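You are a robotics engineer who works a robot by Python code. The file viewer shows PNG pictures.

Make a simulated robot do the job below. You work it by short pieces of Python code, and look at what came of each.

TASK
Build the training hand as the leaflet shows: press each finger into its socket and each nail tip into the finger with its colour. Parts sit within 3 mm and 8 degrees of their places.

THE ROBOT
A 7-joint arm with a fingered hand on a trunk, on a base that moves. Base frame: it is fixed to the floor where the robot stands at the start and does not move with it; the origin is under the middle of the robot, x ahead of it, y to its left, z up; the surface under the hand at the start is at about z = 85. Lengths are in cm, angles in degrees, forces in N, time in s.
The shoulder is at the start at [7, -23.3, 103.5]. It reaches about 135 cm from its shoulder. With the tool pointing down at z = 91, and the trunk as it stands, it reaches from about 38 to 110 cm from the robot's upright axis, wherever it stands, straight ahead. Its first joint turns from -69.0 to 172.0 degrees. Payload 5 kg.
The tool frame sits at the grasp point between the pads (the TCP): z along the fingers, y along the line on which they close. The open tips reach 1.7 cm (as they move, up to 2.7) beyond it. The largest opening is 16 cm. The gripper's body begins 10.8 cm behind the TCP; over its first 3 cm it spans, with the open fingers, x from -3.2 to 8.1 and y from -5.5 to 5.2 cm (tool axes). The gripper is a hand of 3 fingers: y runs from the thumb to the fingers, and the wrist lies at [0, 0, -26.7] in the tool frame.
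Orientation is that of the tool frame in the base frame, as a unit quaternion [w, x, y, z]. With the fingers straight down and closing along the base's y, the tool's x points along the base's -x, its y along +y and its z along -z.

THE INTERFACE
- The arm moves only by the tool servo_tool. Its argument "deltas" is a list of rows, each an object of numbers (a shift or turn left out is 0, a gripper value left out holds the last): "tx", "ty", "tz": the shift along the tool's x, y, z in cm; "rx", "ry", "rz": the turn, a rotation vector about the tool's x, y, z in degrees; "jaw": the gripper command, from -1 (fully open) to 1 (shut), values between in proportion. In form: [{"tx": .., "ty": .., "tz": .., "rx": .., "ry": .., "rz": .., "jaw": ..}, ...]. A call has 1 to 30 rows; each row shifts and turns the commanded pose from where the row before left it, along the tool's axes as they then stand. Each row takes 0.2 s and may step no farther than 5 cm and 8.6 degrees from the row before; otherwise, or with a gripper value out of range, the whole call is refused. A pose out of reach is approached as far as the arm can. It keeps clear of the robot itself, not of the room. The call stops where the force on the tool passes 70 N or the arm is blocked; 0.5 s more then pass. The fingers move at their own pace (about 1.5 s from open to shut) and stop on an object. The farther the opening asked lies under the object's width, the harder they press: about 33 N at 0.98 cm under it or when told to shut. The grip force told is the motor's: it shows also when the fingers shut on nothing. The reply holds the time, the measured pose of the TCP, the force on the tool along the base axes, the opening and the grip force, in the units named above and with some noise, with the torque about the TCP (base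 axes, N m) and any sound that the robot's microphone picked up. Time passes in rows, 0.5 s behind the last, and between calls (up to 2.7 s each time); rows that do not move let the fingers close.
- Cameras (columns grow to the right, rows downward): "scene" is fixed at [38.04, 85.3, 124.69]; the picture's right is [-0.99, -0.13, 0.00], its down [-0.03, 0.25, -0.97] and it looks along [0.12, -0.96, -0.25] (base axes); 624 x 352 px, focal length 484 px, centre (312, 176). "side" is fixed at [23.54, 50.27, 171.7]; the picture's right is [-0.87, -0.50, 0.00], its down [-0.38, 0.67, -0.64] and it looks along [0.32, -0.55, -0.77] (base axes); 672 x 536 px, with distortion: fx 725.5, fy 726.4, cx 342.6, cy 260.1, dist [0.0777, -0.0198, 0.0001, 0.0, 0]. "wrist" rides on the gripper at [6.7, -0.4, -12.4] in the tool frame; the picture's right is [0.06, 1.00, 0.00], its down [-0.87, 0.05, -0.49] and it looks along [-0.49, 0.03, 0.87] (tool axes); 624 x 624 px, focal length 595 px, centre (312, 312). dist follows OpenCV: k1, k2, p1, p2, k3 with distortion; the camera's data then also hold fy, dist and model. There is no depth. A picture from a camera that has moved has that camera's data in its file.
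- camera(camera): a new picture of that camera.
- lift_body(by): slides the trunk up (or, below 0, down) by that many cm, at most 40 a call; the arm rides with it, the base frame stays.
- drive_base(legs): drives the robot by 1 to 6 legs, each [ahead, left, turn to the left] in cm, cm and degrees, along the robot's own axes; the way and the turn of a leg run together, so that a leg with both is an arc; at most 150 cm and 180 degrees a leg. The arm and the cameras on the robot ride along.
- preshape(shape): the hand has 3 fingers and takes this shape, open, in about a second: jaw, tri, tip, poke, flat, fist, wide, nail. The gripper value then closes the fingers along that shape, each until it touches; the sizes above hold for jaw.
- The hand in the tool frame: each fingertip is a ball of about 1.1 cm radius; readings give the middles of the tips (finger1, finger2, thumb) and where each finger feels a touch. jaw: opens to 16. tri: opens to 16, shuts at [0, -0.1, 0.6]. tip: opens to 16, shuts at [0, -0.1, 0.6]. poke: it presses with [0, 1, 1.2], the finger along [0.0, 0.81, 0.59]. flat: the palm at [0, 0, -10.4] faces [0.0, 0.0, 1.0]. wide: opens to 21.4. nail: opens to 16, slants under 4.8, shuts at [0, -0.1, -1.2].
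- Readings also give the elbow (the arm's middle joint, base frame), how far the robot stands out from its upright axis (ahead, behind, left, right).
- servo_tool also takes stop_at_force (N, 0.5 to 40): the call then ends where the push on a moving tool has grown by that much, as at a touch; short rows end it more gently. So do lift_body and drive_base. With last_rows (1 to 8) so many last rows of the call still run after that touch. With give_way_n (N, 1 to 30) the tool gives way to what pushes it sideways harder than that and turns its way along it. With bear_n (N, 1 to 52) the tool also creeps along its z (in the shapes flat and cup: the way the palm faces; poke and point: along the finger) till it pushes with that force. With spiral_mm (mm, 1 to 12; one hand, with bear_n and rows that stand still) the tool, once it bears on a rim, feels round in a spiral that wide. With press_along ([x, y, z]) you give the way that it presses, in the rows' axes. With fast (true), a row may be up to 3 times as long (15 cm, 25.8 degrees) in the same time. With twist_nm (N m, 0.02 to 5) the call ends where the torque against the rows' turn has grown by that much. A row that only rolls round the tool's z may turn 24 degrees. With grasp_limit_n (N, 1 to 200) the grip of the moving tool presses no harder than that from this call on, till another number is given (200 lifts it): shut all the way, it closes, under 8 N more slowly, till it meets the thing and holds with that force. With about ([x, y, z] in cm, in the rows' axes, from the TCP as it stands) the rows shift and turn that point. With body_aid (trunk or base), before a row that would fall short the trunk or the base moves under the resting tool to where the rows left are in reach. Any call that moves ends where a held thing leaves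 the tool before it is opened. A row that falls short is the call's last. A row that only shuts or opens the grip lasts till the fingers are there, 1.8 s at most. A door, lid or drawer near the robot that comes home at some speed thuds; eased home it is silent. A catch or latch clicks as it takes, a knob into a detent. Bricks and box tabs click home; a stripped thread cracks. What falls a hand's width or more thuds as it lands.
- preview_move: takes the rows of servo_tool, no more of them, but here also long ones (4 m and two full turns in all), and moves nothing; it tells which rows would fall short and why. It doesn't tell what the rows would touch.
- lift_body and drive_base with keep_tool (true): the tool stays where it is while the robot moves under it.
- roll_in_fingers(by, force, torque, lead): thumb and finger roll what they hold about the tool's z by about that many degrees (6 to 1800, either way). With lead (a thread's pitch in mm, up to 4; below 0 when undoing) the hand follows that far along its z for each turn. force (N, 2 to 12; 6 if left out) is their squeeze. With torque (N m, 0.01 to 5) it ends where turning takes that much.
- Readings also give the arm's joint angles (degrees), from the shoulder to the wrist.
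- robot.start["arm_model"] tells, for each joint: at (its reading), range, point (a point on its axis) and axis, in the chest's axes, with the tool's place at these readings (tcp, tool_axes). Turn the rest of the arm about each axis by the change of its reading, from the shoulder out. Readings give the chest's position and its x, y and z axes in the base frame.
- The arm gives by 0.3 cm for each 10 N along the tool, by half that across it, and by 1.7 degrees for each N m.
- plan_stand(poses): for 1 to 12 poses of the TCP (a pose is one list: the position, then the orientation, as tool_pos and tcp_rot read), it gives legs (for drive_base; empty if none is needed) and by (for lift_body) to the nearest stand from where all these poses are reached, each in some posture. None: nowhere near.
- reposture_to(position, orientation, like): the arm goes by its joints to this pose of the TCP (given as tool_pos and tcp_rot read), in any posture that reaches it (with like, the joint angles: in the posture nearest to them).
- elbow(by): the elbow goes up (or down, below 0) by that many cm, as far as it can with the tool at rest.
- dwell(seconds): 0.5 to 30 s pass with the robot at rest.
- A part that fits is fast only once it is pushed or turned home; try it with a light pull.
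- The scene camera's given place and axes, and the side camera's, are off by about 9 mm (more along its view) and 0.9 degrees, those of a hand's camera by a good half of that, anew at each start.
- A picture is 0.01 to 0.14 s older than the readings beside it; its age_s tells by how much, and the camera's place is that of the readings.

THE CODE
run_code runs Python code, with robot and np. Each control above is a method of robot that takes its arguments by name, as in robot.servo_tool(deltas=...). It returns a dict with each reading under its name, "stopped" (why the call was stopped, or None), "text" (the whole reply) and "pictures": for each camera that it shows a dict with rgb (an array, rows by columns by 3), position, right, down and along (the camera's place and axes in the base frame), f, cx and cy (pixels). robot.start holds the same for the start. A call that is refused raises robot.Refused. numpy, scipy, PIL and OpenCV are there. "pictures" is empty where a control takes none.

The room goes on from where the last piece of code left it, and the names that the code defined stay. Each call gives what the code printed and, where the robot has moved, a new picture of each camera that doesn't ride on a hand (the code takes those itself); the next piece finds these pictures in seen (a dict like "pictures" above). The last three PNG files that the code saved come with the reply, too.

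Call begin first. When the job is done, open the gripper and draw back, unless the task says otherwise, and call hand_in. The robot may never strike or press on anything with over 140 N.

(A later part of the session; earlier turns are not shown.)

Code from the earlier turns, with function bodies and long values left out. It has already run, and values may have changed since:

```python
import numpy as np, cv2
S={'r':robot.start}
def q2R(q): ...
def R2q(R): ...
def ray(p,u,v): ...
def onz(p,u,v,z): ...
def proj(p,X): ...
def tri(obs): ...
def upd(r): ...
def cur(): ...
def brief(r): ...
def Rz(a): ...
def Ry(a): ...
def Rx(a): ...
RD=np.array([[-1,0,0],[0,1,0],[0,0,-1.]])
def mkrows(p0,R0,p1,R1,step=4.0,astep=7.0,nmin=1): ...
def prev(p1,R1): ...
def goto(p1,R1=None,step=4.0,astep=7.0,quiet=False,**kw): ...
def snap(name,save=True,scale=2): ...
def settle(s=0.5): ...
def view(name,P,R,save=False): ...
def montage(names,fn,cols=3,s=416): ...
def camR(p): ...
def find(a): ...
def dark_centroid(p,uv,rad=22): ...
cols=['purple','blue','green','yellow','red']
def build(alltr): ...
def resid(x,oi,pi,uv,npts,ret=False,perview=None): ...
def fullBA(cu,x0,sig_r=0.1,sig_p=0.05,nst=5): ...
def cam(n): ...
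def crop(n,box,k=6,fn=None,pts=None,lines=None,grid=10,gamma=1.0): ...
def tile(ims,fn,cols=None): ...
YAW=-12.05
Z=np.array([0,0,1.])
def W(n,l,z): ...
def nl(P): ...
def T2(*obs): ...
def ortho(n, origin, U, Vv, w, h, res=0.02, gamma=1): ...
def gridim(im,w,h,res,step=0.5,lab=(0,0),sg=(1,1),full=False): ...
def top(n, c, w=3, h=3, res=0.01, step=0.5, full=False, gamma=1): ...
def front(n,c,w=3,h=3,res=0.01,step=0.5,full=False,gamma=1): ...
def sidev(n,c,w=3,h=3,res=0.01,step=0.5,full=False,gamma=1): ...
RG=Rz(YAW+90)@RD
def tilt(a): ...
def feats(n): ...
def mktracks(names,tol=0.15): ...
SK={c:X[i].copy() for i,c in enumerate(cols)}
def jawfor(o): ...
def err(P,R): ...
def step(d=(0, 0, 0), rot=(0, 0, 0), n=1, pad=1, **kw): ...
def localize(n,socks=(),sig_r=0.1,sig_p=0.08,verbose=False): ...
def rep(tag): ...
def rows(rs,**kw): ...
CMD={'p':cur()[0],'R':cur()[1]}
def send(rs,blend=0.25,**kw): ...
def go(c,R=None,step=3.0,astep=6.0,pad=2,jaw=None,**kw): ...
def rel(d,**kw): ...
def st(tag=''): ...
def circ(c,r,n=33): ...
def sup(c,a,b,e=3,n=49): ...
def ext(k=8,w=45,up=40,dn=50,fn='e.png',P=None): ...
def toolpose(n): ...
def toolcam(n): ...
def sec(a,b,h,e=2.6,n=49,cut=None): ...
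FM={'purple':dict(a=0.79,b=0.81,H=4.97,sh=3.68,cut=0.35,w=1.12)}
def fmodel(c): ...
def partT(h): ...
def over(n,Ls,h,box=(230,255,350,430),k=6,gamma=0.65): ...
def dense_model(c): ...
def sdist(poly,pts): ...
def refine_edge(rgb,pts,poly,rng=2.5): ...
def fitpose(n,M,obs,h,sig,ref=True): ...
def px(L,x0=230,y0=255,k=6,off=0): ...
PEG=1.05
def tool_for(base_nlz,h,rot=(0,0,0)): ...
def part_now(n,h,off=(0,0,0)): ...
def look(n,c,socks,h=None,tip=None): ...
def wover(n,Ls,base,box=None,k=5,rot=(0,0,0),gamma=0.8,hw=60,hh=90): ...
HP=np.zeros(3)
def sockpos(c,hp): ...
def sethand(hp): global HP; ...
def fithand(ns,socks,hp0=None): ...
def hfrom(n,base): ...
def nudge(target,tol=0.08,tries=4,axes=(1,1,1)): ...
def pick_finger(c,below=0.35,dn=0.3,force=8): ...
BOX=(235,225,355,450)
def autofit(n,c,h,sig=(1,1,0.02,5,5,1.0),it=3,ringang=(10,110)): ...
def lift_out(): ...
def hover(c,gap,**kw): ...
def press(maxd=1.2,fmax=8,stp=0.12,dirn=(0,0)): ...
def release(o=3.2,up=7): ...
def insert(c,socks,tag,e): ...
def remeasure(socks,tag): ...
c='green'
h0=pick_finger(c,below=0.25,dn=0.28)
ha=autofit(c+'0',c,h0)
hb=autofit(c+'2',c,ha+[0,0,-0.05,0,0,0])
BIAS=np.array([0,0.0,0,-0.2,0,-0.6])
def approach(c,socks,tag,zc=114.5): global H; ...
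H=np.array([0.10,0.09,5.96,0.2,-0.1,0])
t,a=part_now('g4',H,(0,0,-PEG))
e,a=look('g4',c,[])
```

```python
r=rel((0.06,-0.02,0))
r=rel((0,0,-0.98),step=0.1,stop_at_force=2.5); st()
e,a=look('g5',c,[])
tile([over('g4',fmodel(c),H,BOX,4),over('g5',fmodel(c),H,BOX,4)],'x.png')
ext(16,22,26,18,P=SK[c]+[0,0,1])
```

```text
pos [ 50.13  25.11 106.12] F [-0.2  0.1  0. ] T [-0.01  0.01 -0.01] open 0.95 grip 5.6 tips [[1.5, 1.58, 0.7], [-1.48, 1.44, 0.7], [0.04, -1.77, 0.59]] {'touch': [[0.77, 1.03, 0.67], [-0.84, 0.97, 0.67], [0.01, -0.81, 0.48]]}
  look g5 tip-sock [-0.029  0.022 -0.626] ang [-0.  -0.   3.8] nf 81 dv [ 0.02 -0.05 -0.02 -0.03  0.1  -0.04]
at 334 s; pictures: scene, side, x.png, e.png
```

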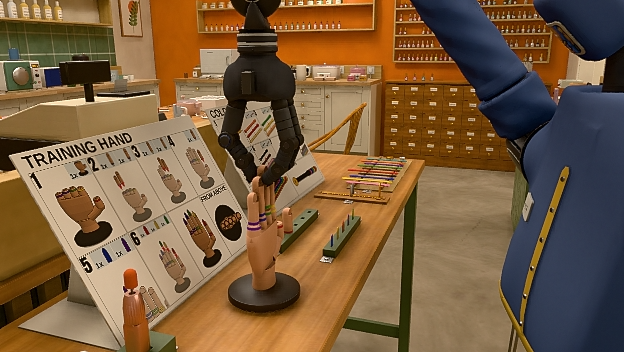

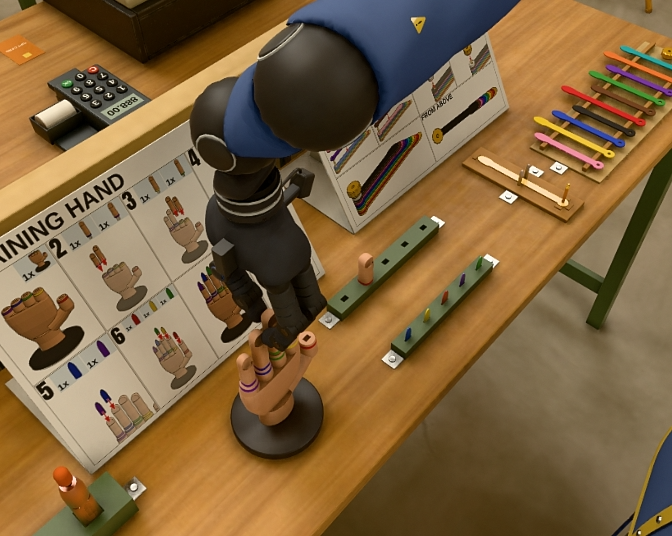

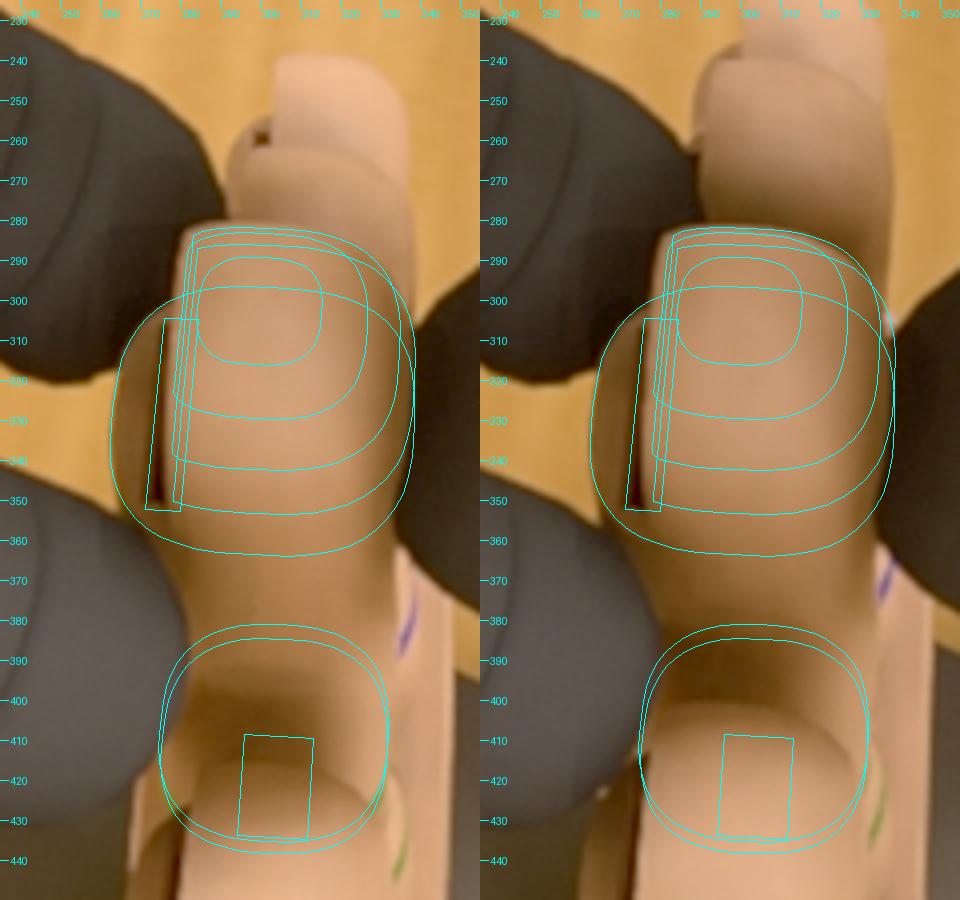

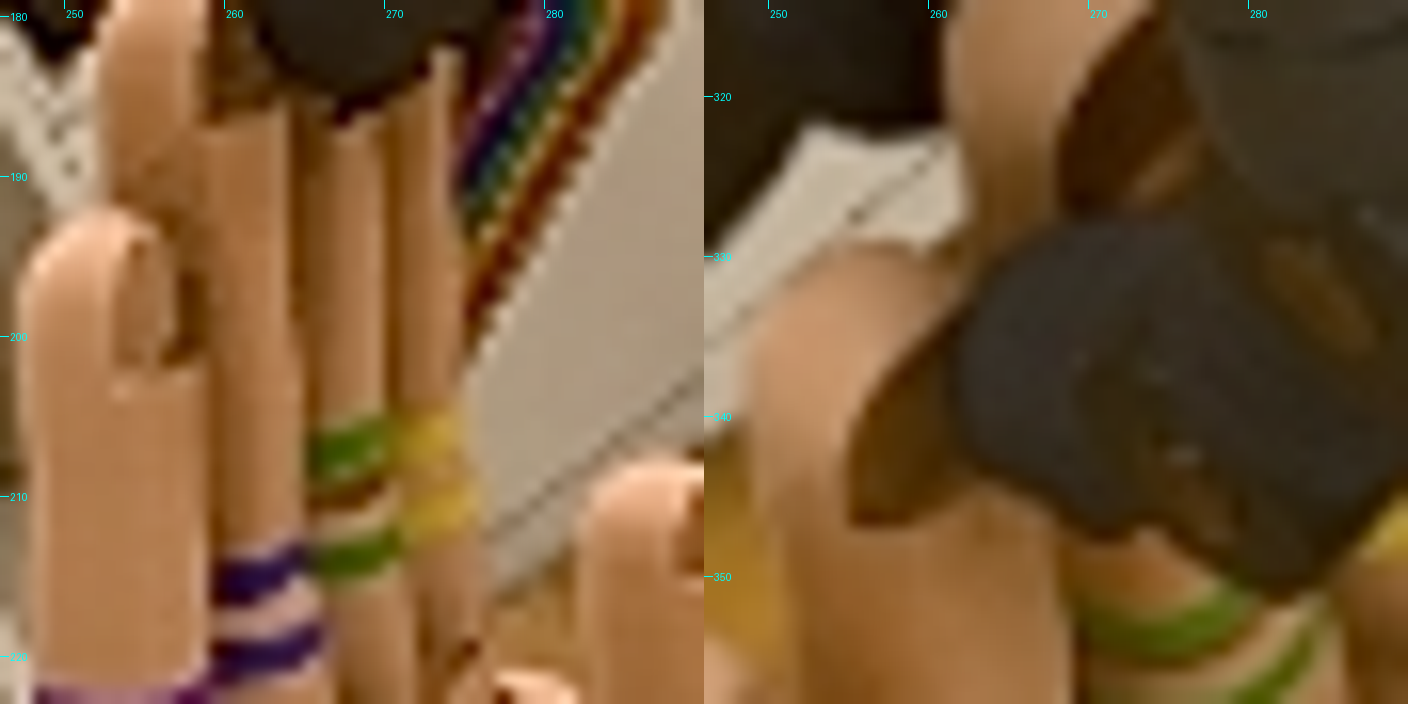

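```python
print(press())
```

```text
pos [ 50.13  25.09 105.93] F [-0.5  0.2 -0.4] T [ 0.    0.   -0.02] open 0.95 grip 4.9 tips [[1.5, 1.58, 0.7], [-1.48, 1.44, 0.7], [0.04, -1.77, 0.59]] {'touch': [[0.8, 0.97, 0.69], [-0.8, 0.97, 0.7], [0.05, -0.83, 0.41]]}
 pos [ 50.1   25.1  106.02] F [-0.6  0.3  0.4] T [0.02 0.   0.02] open 0.95 grip 5.7 tips [[1.5, 1.58, 0.7], [-1.48, 1.44, 0.7], [0.04, -1.77, 0.59]] {'touch': [[0.77, 1.02, 0.7], [-0.99, 1.07, 0.81], [-0.03, -0.83, 0.51]]}
 pos [ 50.18  25.   105.93] F [-1.1  0.3  1. ] T [0.05 0.07 0.03] open 0.95 grip 5.7 tips [[1.5, 1.58, 0.7], [-1.48, 1.44, 0.7], [0.04, -1.77, 0.59]] {'touch': [[0.83, 1.01, 0.73], [-1.01, 1.02, 0.86], [0.04, -0.81, 0.53]]}
 pos [ 50.13  25.08 105.78] F [-1.2 -0.4  2.4] T [0.05 0.01 0.01] open 1.04 grip 8.0 tips [[1.49, 1.53, 0.57], [-1.54, 1.45, 0.51], [0.04, -1.77, 0.59]] {'touch': [[0.81, 0.96, 0.56], [-1.12, 0.99, 0.83], [0.02, -0.84, 0.52]]}
 pos [ 50.18  25.09 105.77] F [-2.  -0.1  2.6] T [0.05 0.06 0.04] open 1.03 grip 8.2 tips [[1.49, 1.53, 0.57], [-1.54, 1.45, 0.51], [0.04, -1.77, 0.59]] {'touch': [[0.79, 1.01, 0.62], [-1.03, 0.96, 0.94], [0.11, -0.77, 0.46]]}
 pos [ 50.21  25.14 105.69] F [-3.3 -0.6  5.5] T [0.08 0.11 0.08] open 1.09 grip 7.9 tips [[1.49, 1.53, 0.57], [-1.54, 1.45, 0.51], [0.04, -1.77, 0.59]] {'touch': [[0.84, 1.12, 0.59], [-1.14, 1.01, 0.85], [0.0, -0.67, 0.51]]}
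False
at 340 s; pictures: scene, side
```

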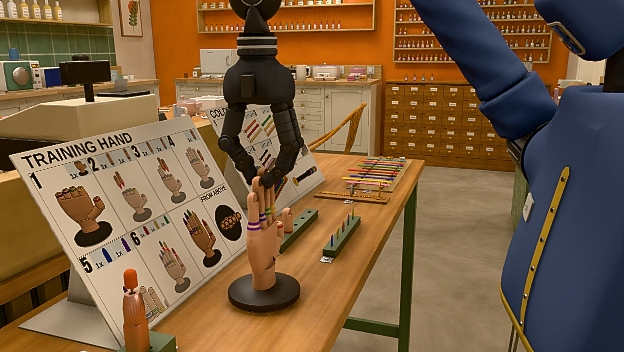

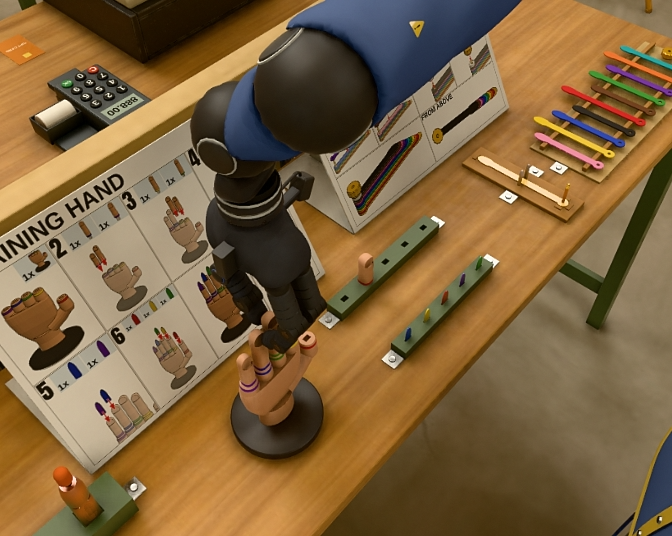

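```python
rel((0,0,0.35),step=0.1); st()
release(3.4,5)
r=send([{'jaw':jawfor(5.0)},{},{}]); st()
go((53,24,111.5),Rz(YAW+4)@Ry(8)@RD,jaw=-0.6); snap('h6b',False); localize('h6b')
go((50.8,20,111.5),RG); snap('h6a',False); localize('h6a')
tile([wover(n,fmodel(k),nl(SK[k]),rot=(0,0,HP[2]),k=4,hw=45,hh=70) for n in ['h6a','h6b'] for k in ['blue','green','yellow']],'x.png',3)
ext(10,36,50,22,P=SK[c]+[0,0,1])
```

```text
pos [ 50.19  25.11 105.78] F [-1.  -0.5  0.6] T [-0.05 -0.01  0.01] open 1.09 grip 7.8 tips [[1.49, 1.53, 0.57], [-1.54, 1.45, 0.51], [0.04, -1.77, 0.59]] {'touch': [[0.78, 1.07, 0.56], [-1.05, 1.06, 0.68], [0.03, -0.74, 0.51]]}
 pos [ 50.21  25.1  105.8 ] F [-0.1 -0.   0.4] T [-0.04  0.02 -0.02] open 3.32 grip 0.1 tips [[1.48, 2.71, 0.67], [-1.44, 2.65, 0.59], [0.04, -2.87, 0.56]] {}
 pos [ 50.19  25.15 110.69] F [ 0.1 -0.3 -0. ] T [-0.    0.01  0.  ] open 4.91 grip 0.0 tips [[1.51, 3.5, 0.78], [-1.45, 3.61, 0.67], [0.03, -3.77, 0.5]] {}
at 354 s; pictures: scene, side, x.png, e.png
```

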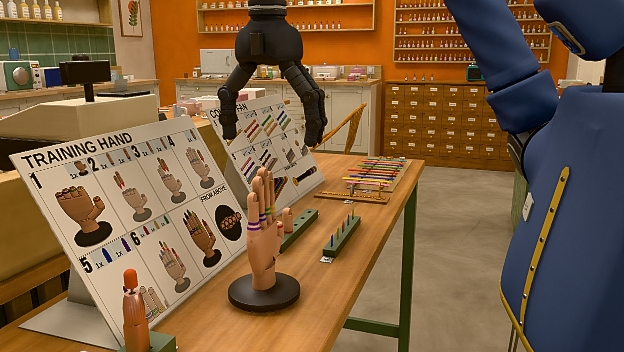

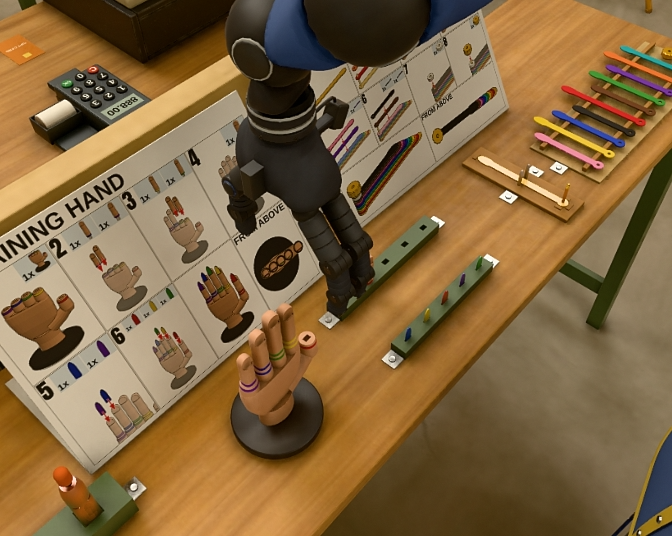

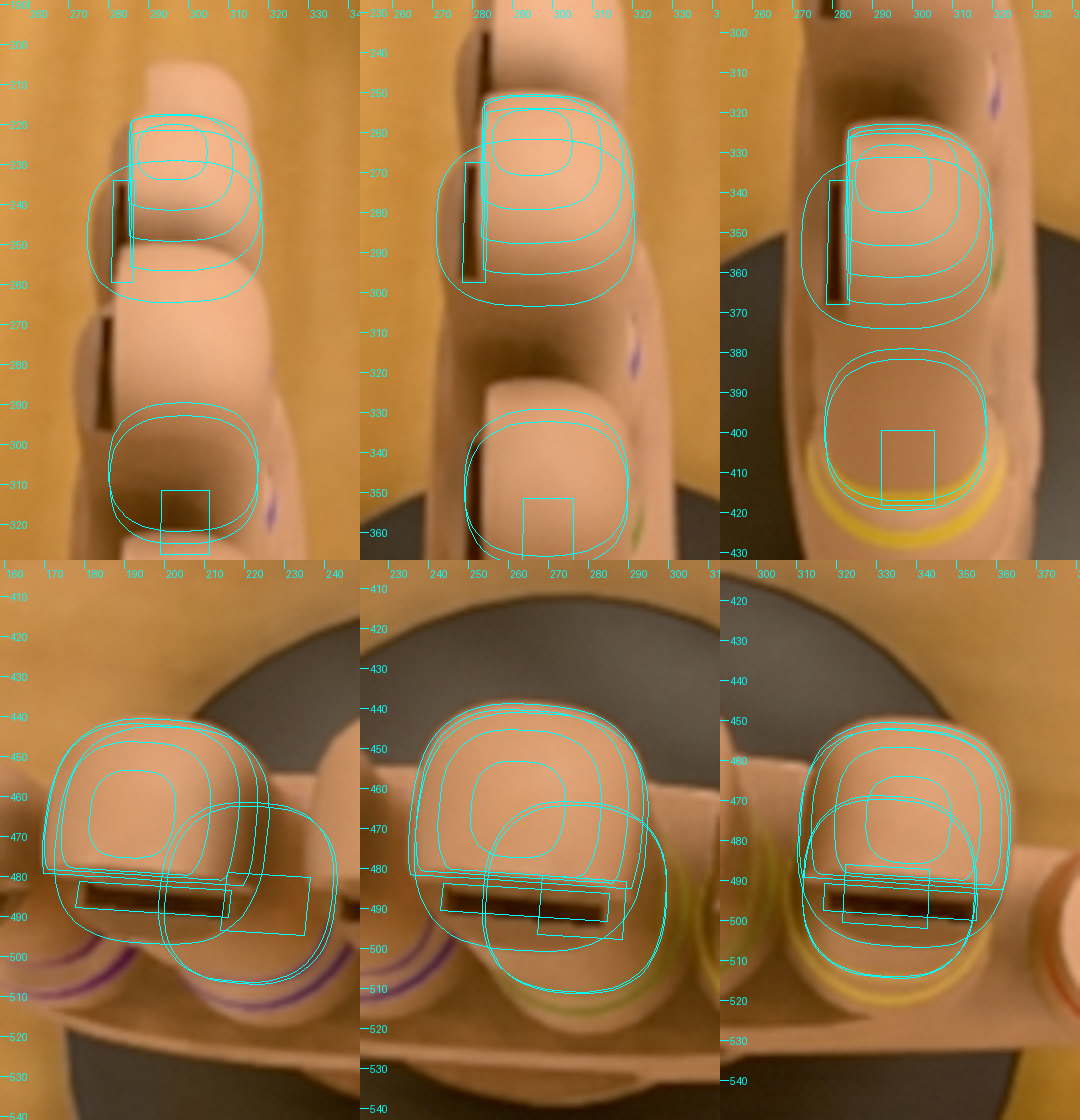

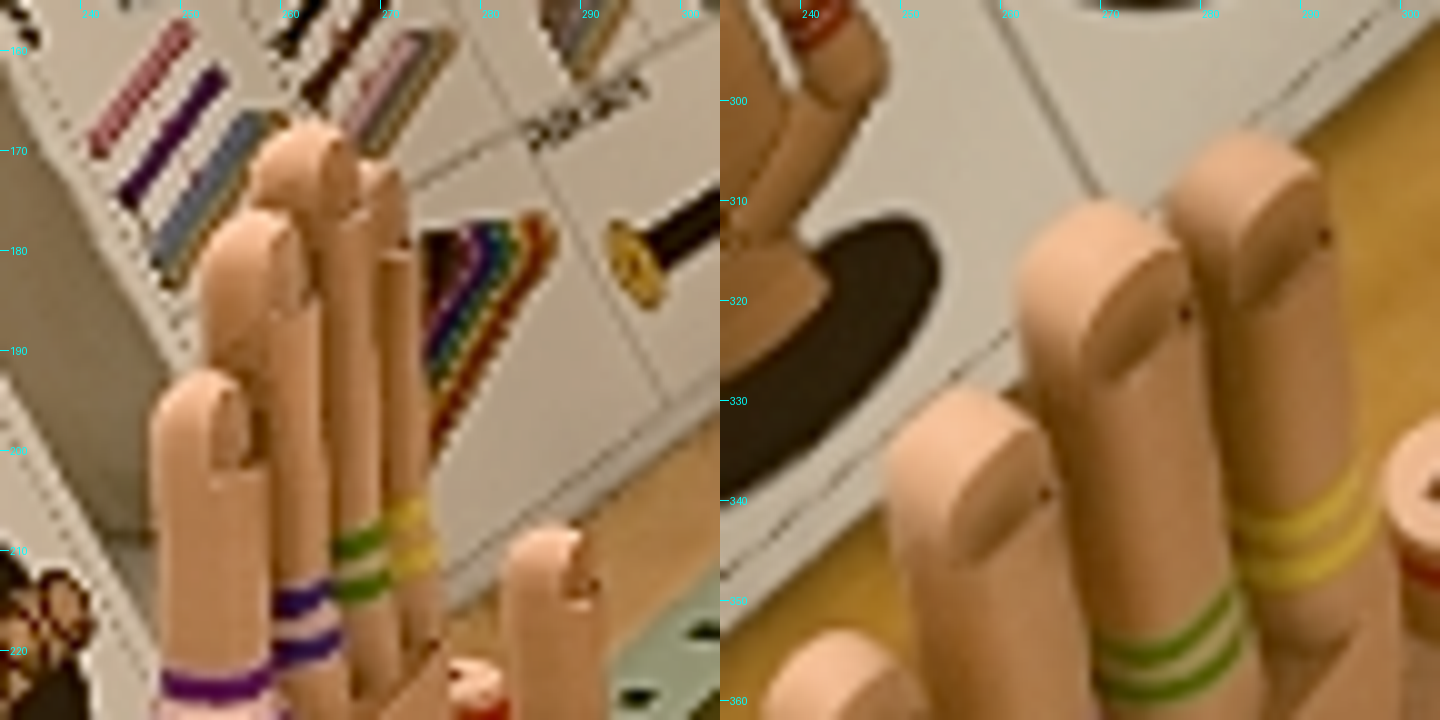

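```python
def thumb_over(pt,gap,R=None,tip=2,rad=1.2):
    R=RG if R is None else R
    t=np.array(S['r']['fingertips'][tip]); t[0]=[1.5,-1.5,0][tip]
    return nl(W(*pt)+Z*(rad+gap)-R@t),R
send([{'jaw':jawfor(5.0)},{},{}]); st()
tp_=nl(SK['green'])+[0.03,0,FM['green']['H']]
P,R=thumb_over(tp_,2.0); go(P,R)
P,R=thumb_over(tp_,0.4); go(P,R,step=0.5,stop_at_force=2); nudge(P); st()
snap('gp',False); localize('gp'); tq,Rq=toolpose('gp'); print('thumb-top',nl(tq+Rq@S['r']['fingertips'][2])-tp_)
ext(10,36,36,36,P=W(*tp_))
crop('gp',(330,220,620,510),3,'x.png',pts=[W(*tp_),tq+Rq@S['r']['fingertips'][2]],gamma=0.7)
```

```text
pos [ 50.76  20.   111.56] F [ 0.1  0.1 -0. ] T [ 0.01  0.01 -0.04] open 5.09 grip 0.1 tips [[1.55, 3.49, 0.63], [-1.51, 3.51, 0.6], [-0.03, -3.69, 0.52]] {}
 pos [ 46.43  24.99 108.98] F [ 0.2  0.3 -0.4] T [ 0.03  0.03 -0.01] open 5.12 grip 0.2 tips [[1.55, 3.49, 0.63], [-1.51, 3.51, 0.6], [-0.03, -3.69, 0.52]] {}
thumb-top [0.00267724 0.00832241 1.65518441]
at 361 s; pictures: scene, side, e.png, x.png
```

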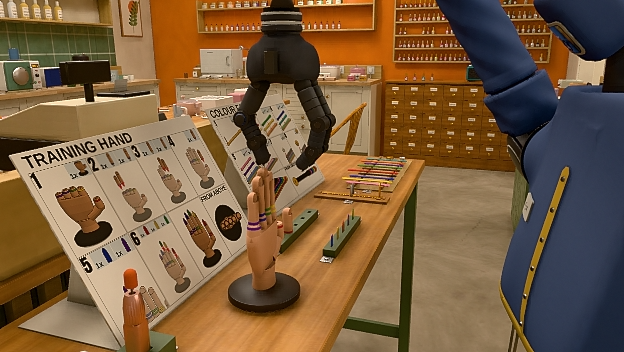

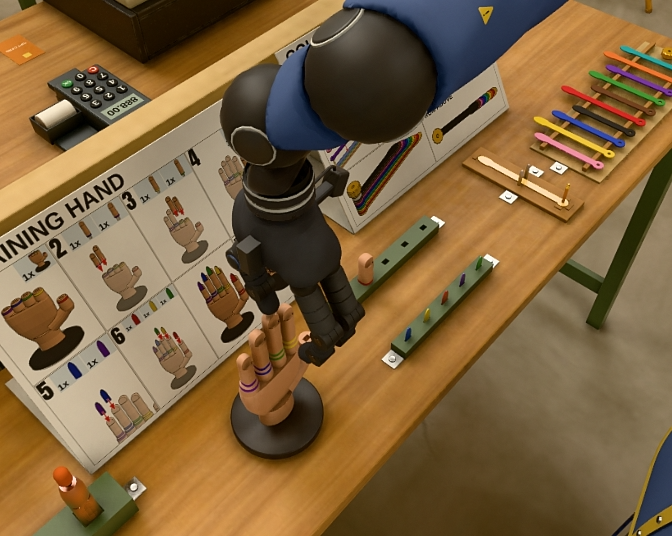

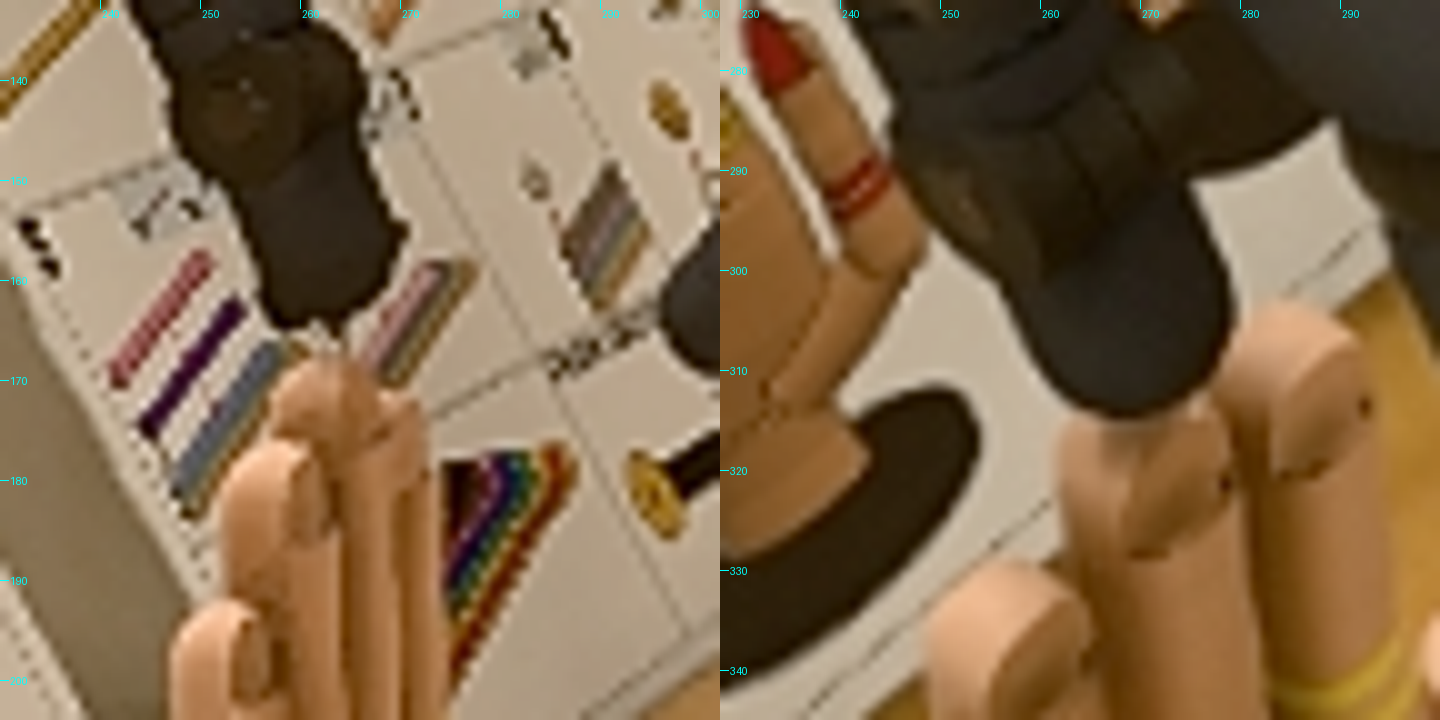

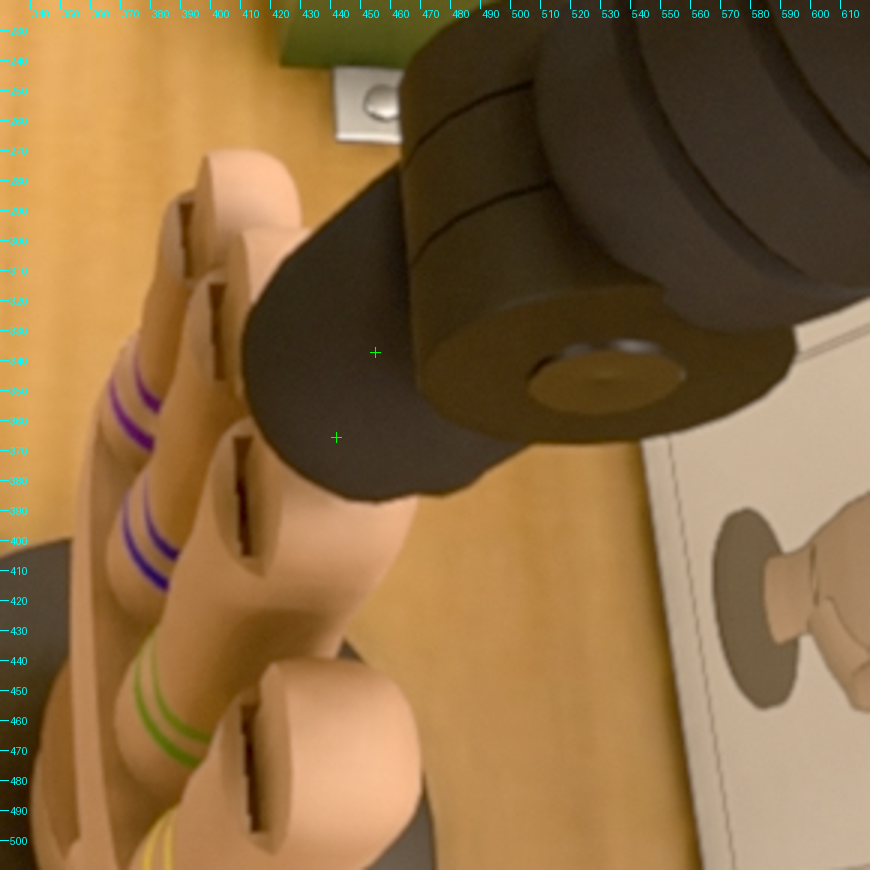

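```python
print(press(maxd=1.6,fmax=9))
```

```text
pos [ 46.43  24.9  108.78] F [ 0.4  0.1 -0.3] T [ 0.01 -0.01  0.04] open 5.12 grip 0.1 tips [[1.55, 3.49, 0.63], [-1.51, 3.51, 0.6], [-0.03, -3.69, 0.52]] {}
 pos [ 46.45  24.88 108.74] F [0.2 0.1 0.1] T [-0.01 -0.    0.  ] open 5.12 grip 0.2 tips [[1.55, 3.49, 0.63], [-1.51, 3.51, 0.6], [-0.03, -3.69, 0.52]] {}
 pos [ 46.52  24.84 108.67] F [ 0.2 -0.5  0.1] T [ 0.03 -0.03  0.  ] open 5.12 grip 0.0 tips [[1.55, 3.49, 0.63], [-1.51, 3.51, 0.6], [-0.03, -3.69, 0.52]] {}
 pos [ 46.42  24.76 108.4 ] F [ 0.2 -0.2 -0.1] T [0.03 0.02 0.01] open 5.12 grip 0.1 tips [[1.55, 3.49, 0.63], [-1.51, 3.51, 0.6], [-0.03, -3.69, 0.52]] {}
SOUND snap
 pos [ 46.44  24.99 108.43] F [ 0.1 -0.2  2.3] T [-0.03 -0.17 -0.05] open 4.97 grip 0.0 tips [[1.55, 3.49, 0.63], [-1.51, 3.51, 0.6], [-0.03, -3.69, 0.52]] {'touch': [None, None, [0.06, -3.9, 1.71]], 'heard': 'snap'}
True
at 366 s; pictures: scene, side
```

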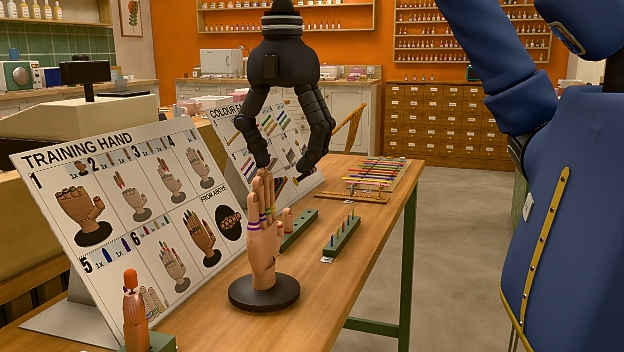

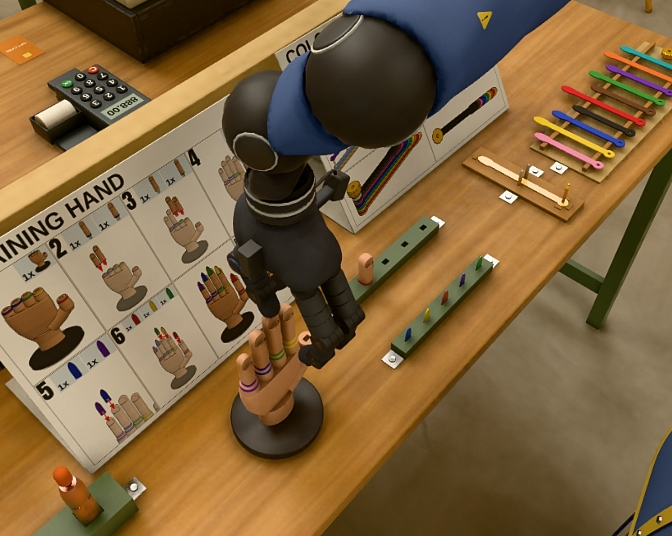

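```python
rel((0,0,1),step=0.3); rel((0,0,2.5))
go((53,22,111.5),Rz(YAW+4)@Ry(8)@RD,jaw=-0.6); snap('h7b',False); localize('h7b')
go((50.8,16,111.5),RG); snap('h7a',False); localize('h7a')
for n in ['h7a','h7b']:
    p=cam(n); uv=proj(p,SK['red']); d=dark_centroid(p,uv,26); print(n,d-uv,nl(onz(p,*d,SK['red'][2]))-nl(SK['red']))
go((50,10,112),RG)
c='red'; h0=pick_finger(c,below=0.3,dn=0.2)
lift_out(); snap(c+'2',False)
ha=autofit(c+'0',c,h0); hb=autofit(c+'2',c,ha+[0,0,-0.05,0,0,0])
tile([over(c+'0',fmodel(c),h0,BOX,4),over(c+'0',fmodel(c),ha,BOX,4),over(c+'2',fmodel(c),hb,BOX,4)],'x.png')
```

```text
h7a [-0.00333657 -0.04833555] [-0.00033264  0.00254253  0.        ]
h7b [0.23399211 0.08321006] [-0.0024012  -0.01128782  0.        ]
 pos [55.36  2.48 91.28] F [0.1 0.1 0.4] T [-0.01 -0.07  0.  ] open 3.45 grip 0.0 tips [[1.46, 2.76, 0.62], [-1.47, 2.78, 0.59], [0.01, -2.9, 0.57]] {}
h0 [-0.08  0.24  4.31 -0.03 -0.09 -0.16]
 pos [55.35  2.48 91.28] F [-0.   0.  -0.1] T [ 0.    0.   -0.04] open 1.47 grip 6.9 tips [[1.52, 1.72, 0.51], [-1.48, 1.57, 0.66], [-0.01, -2.04, 0.51]] {'touch': [[0.91, 0.94, 0.56], [-0.9, 0.99, 0.6], [-0.01, -0.91, 0.58]]}
 pos [55.32  2.44 92.97] F [-0.1  0.3 -0.3] T [-0.01  0.02  0.  ] open 1.47 grip 7.0 tips [[1.54, 1.6, 0.6], [-1.48, 1.57, 0.66], [-0.01, -2.04, 0.51]] {'touch': [[0.92, 1.08, 0.66], [-0.92, 0.95, 0.64], [-0.02, -1.04, 0.48]]}
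 pos [ 55.35   2.54 101.  ] F [-0.5  0.2  0.2] T [-0.04  0.   -0.01] open 1.47 grip 6.4 tips [[1.54, 1.6, 0.6], [-1.48, 1.57, 0.66], [-0.01, -2.04, 0.51]] {'touch': [[0.89, 0.99, 0.59], [-0.91, 1.04, 0.55], [0.03, -1.01, 0.52]]}
fit red0 [-0.184  0.11   4.301  0.477 -2.074  0.516] medres 0.25
fit red2 [-0.123  0.017  4.242 -0.147 -2.572  1.063] medres 0.17
at 393 s; pictures: scene, side, x.png
```

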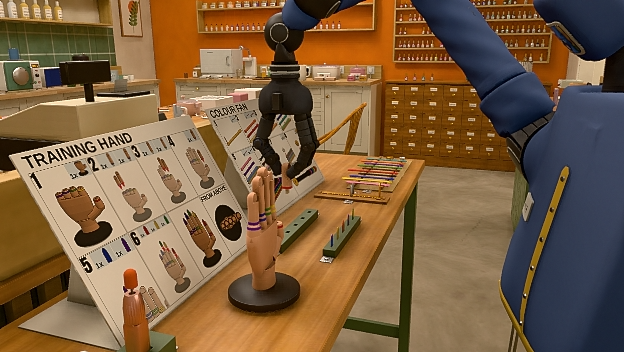

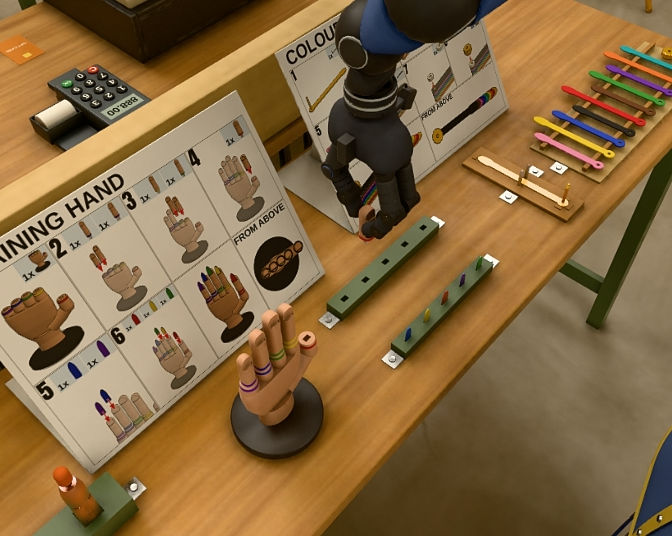

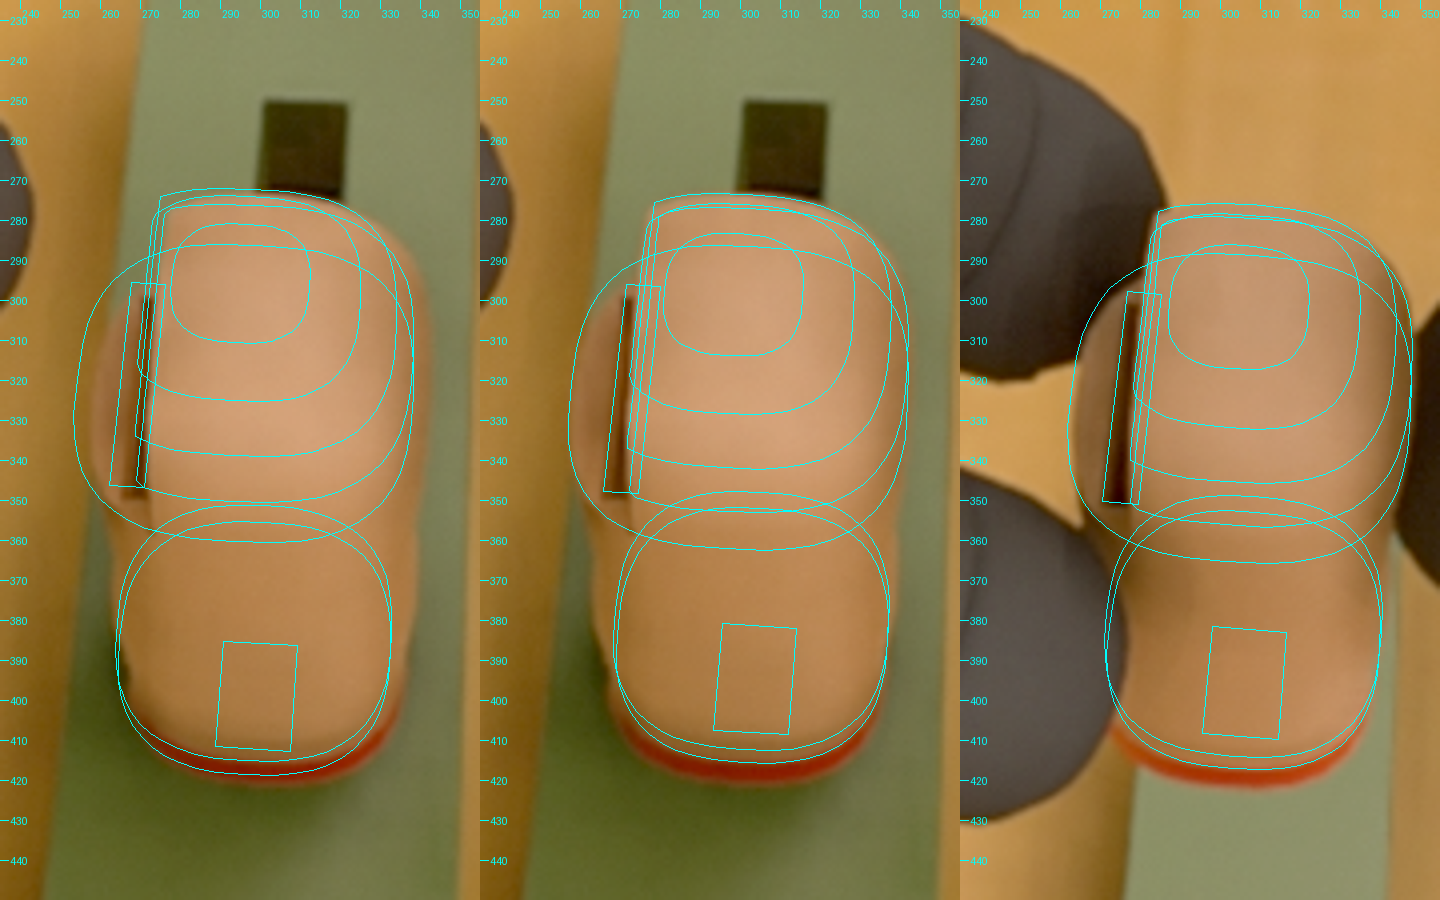

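```python
H=np.array([0.04,0.045,4.24,-0.5,-0.3,0.6])
go(nl(CMD['p'])*[1,1,0]+[0,0,110])
P,R=tool_for(nl(SK[c])+[0,-1.0,PEG+8],H,(0,0,HP[2])); go(P,R)
P,R=tool_for(nl(SK[c])+[0,-1.0,PEG+1.5],H,(0,0,HP[2])); go(P,R,step=1,stop_at_force=2.5); snap('r3',False)
hover(c,0.5,step=0.3,stop_at_force=2.5); st()
e,a=look('r4',c,[])
sock=[np.array([[.32,.47,0],[.32,-.47,0],[-.32,-.47,0],[-.32,.47,0],[.32,.47,0]]),sec(1.03,1.03,0,2)]
tile([over('r3',fmodel(c),H,BOX,4),over('r4',fmodel(c),H,BOX,4),wover('r4',sock,nl(SK[c]),rot=(0,0,HP[2]),k=4)],'x.png')
ext(12,30,36,24,P=SK[c]+[0,0,1])
```

```text
pos [ 50.35  19.64 101.46] F [-0.3  0.2 -0.5] T [-0.01  0.01  0.  ] open 1.43 grip 6.6 tips [[1.53, 1.72, 0.59], [-1.56, 1.7, 0.7], [0.01, -1.85, 0.44]] {'touch': [[0.97, 1.16, 0.57], [-0.89, 1.03, 0.65], [0.01, -1.03, 0.45]]}
  look r4 tip-sock [-0.191  0.056  0.553] ang [-0.1 -0.2  3.7] nf 13 dv [ 0.    0.06  0.13 -0.05 -0.08 -0.04]
at 401 s; pictures: scene, side, x.png, e.png
```

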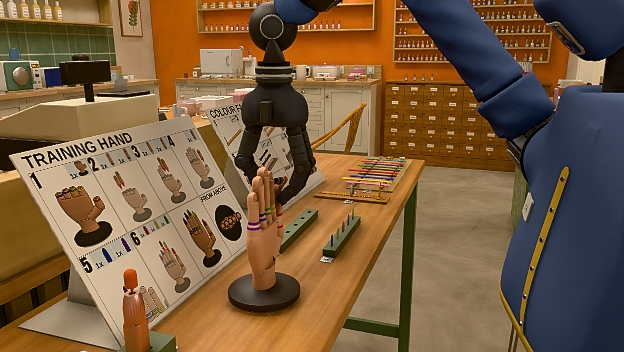

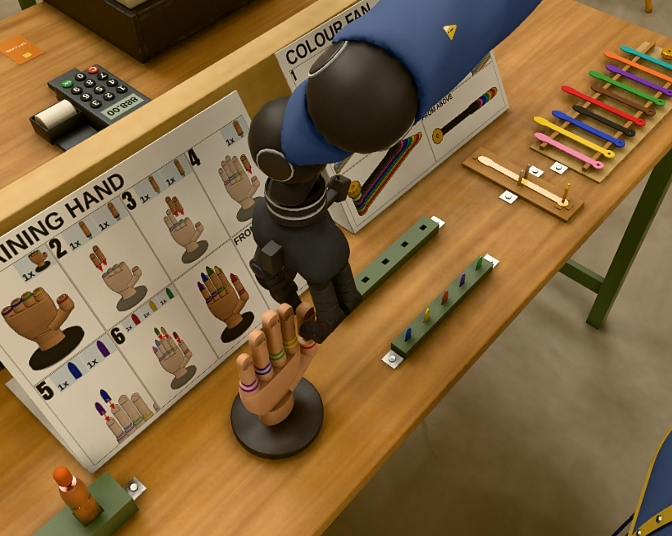

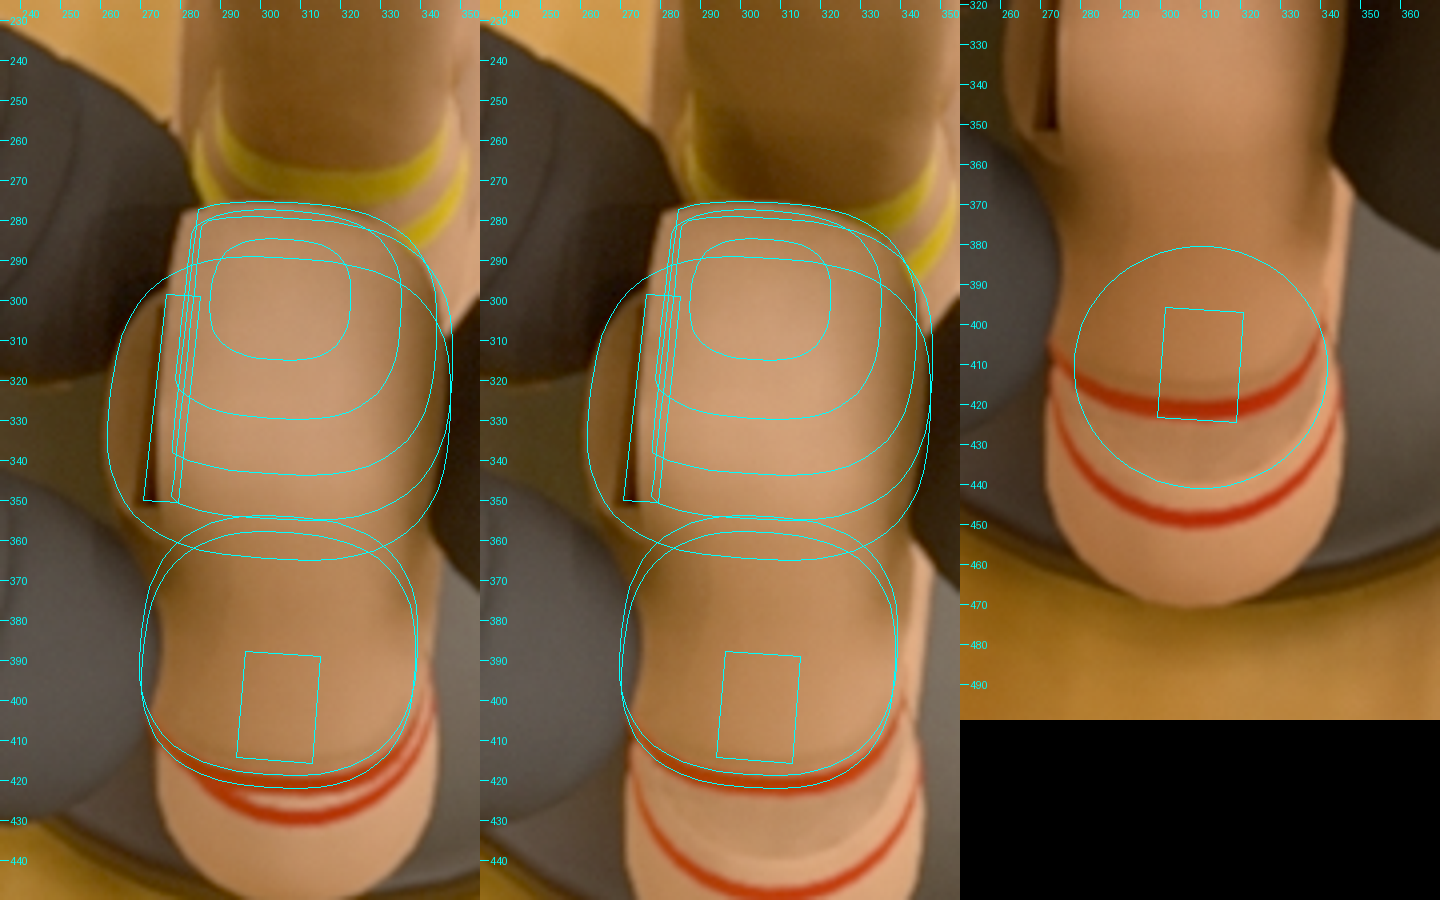

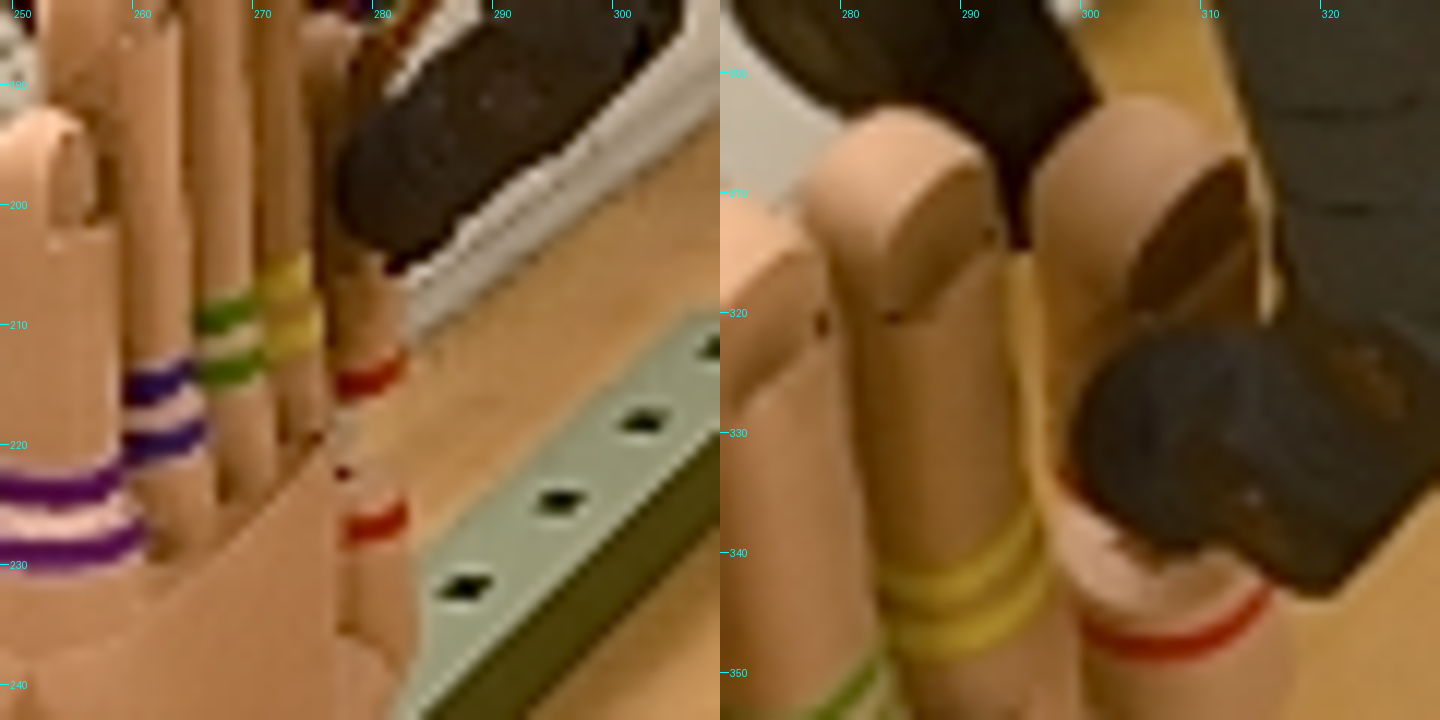

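```python
H=np.array([0.09,-0.01,4.24,0.8,0.2,0.6])
r=rel((0.07,0,0))
r=rel((0,0,-1.1),step=0.1,stop_at_force=2.5); st()
e,a=look('r5',c,[])
tile([over('r4',fmodel(c),H,BOX,4),over('r5',fmodel(c),H,BOX,4),wover('r5',sock,nl(SK[c]),rot=(0,0,HP[2]),k=4)],'x.png')
ext(12,30,36,24,P=SK[c]+[0,0,1])
```

```text
pos [ 50.44  19.62 100.37] F [-0.1 -0.3  0.1] T [0.06 0.   0.02] open 1.54 grip 5.6 tips [[1.53, 1.65, 0.62], [-1.44, 1.63, 0.58], [0.08, -1.92, 0.37]] {'touch': [[0.94, 0.96, 0.59], [-1.13, 0.95, 0.65], [0.0, -0.92, 0.45]]}
  look r5 tip-sock [ 0.013  0.007 -0.504] ang [-0.5 -1.3  3.8] nf 11 dv [0.11 0.   0.01 0.03 0.03 0.07]
at 405 s; pictures: scene, side, x.png, e.png
```

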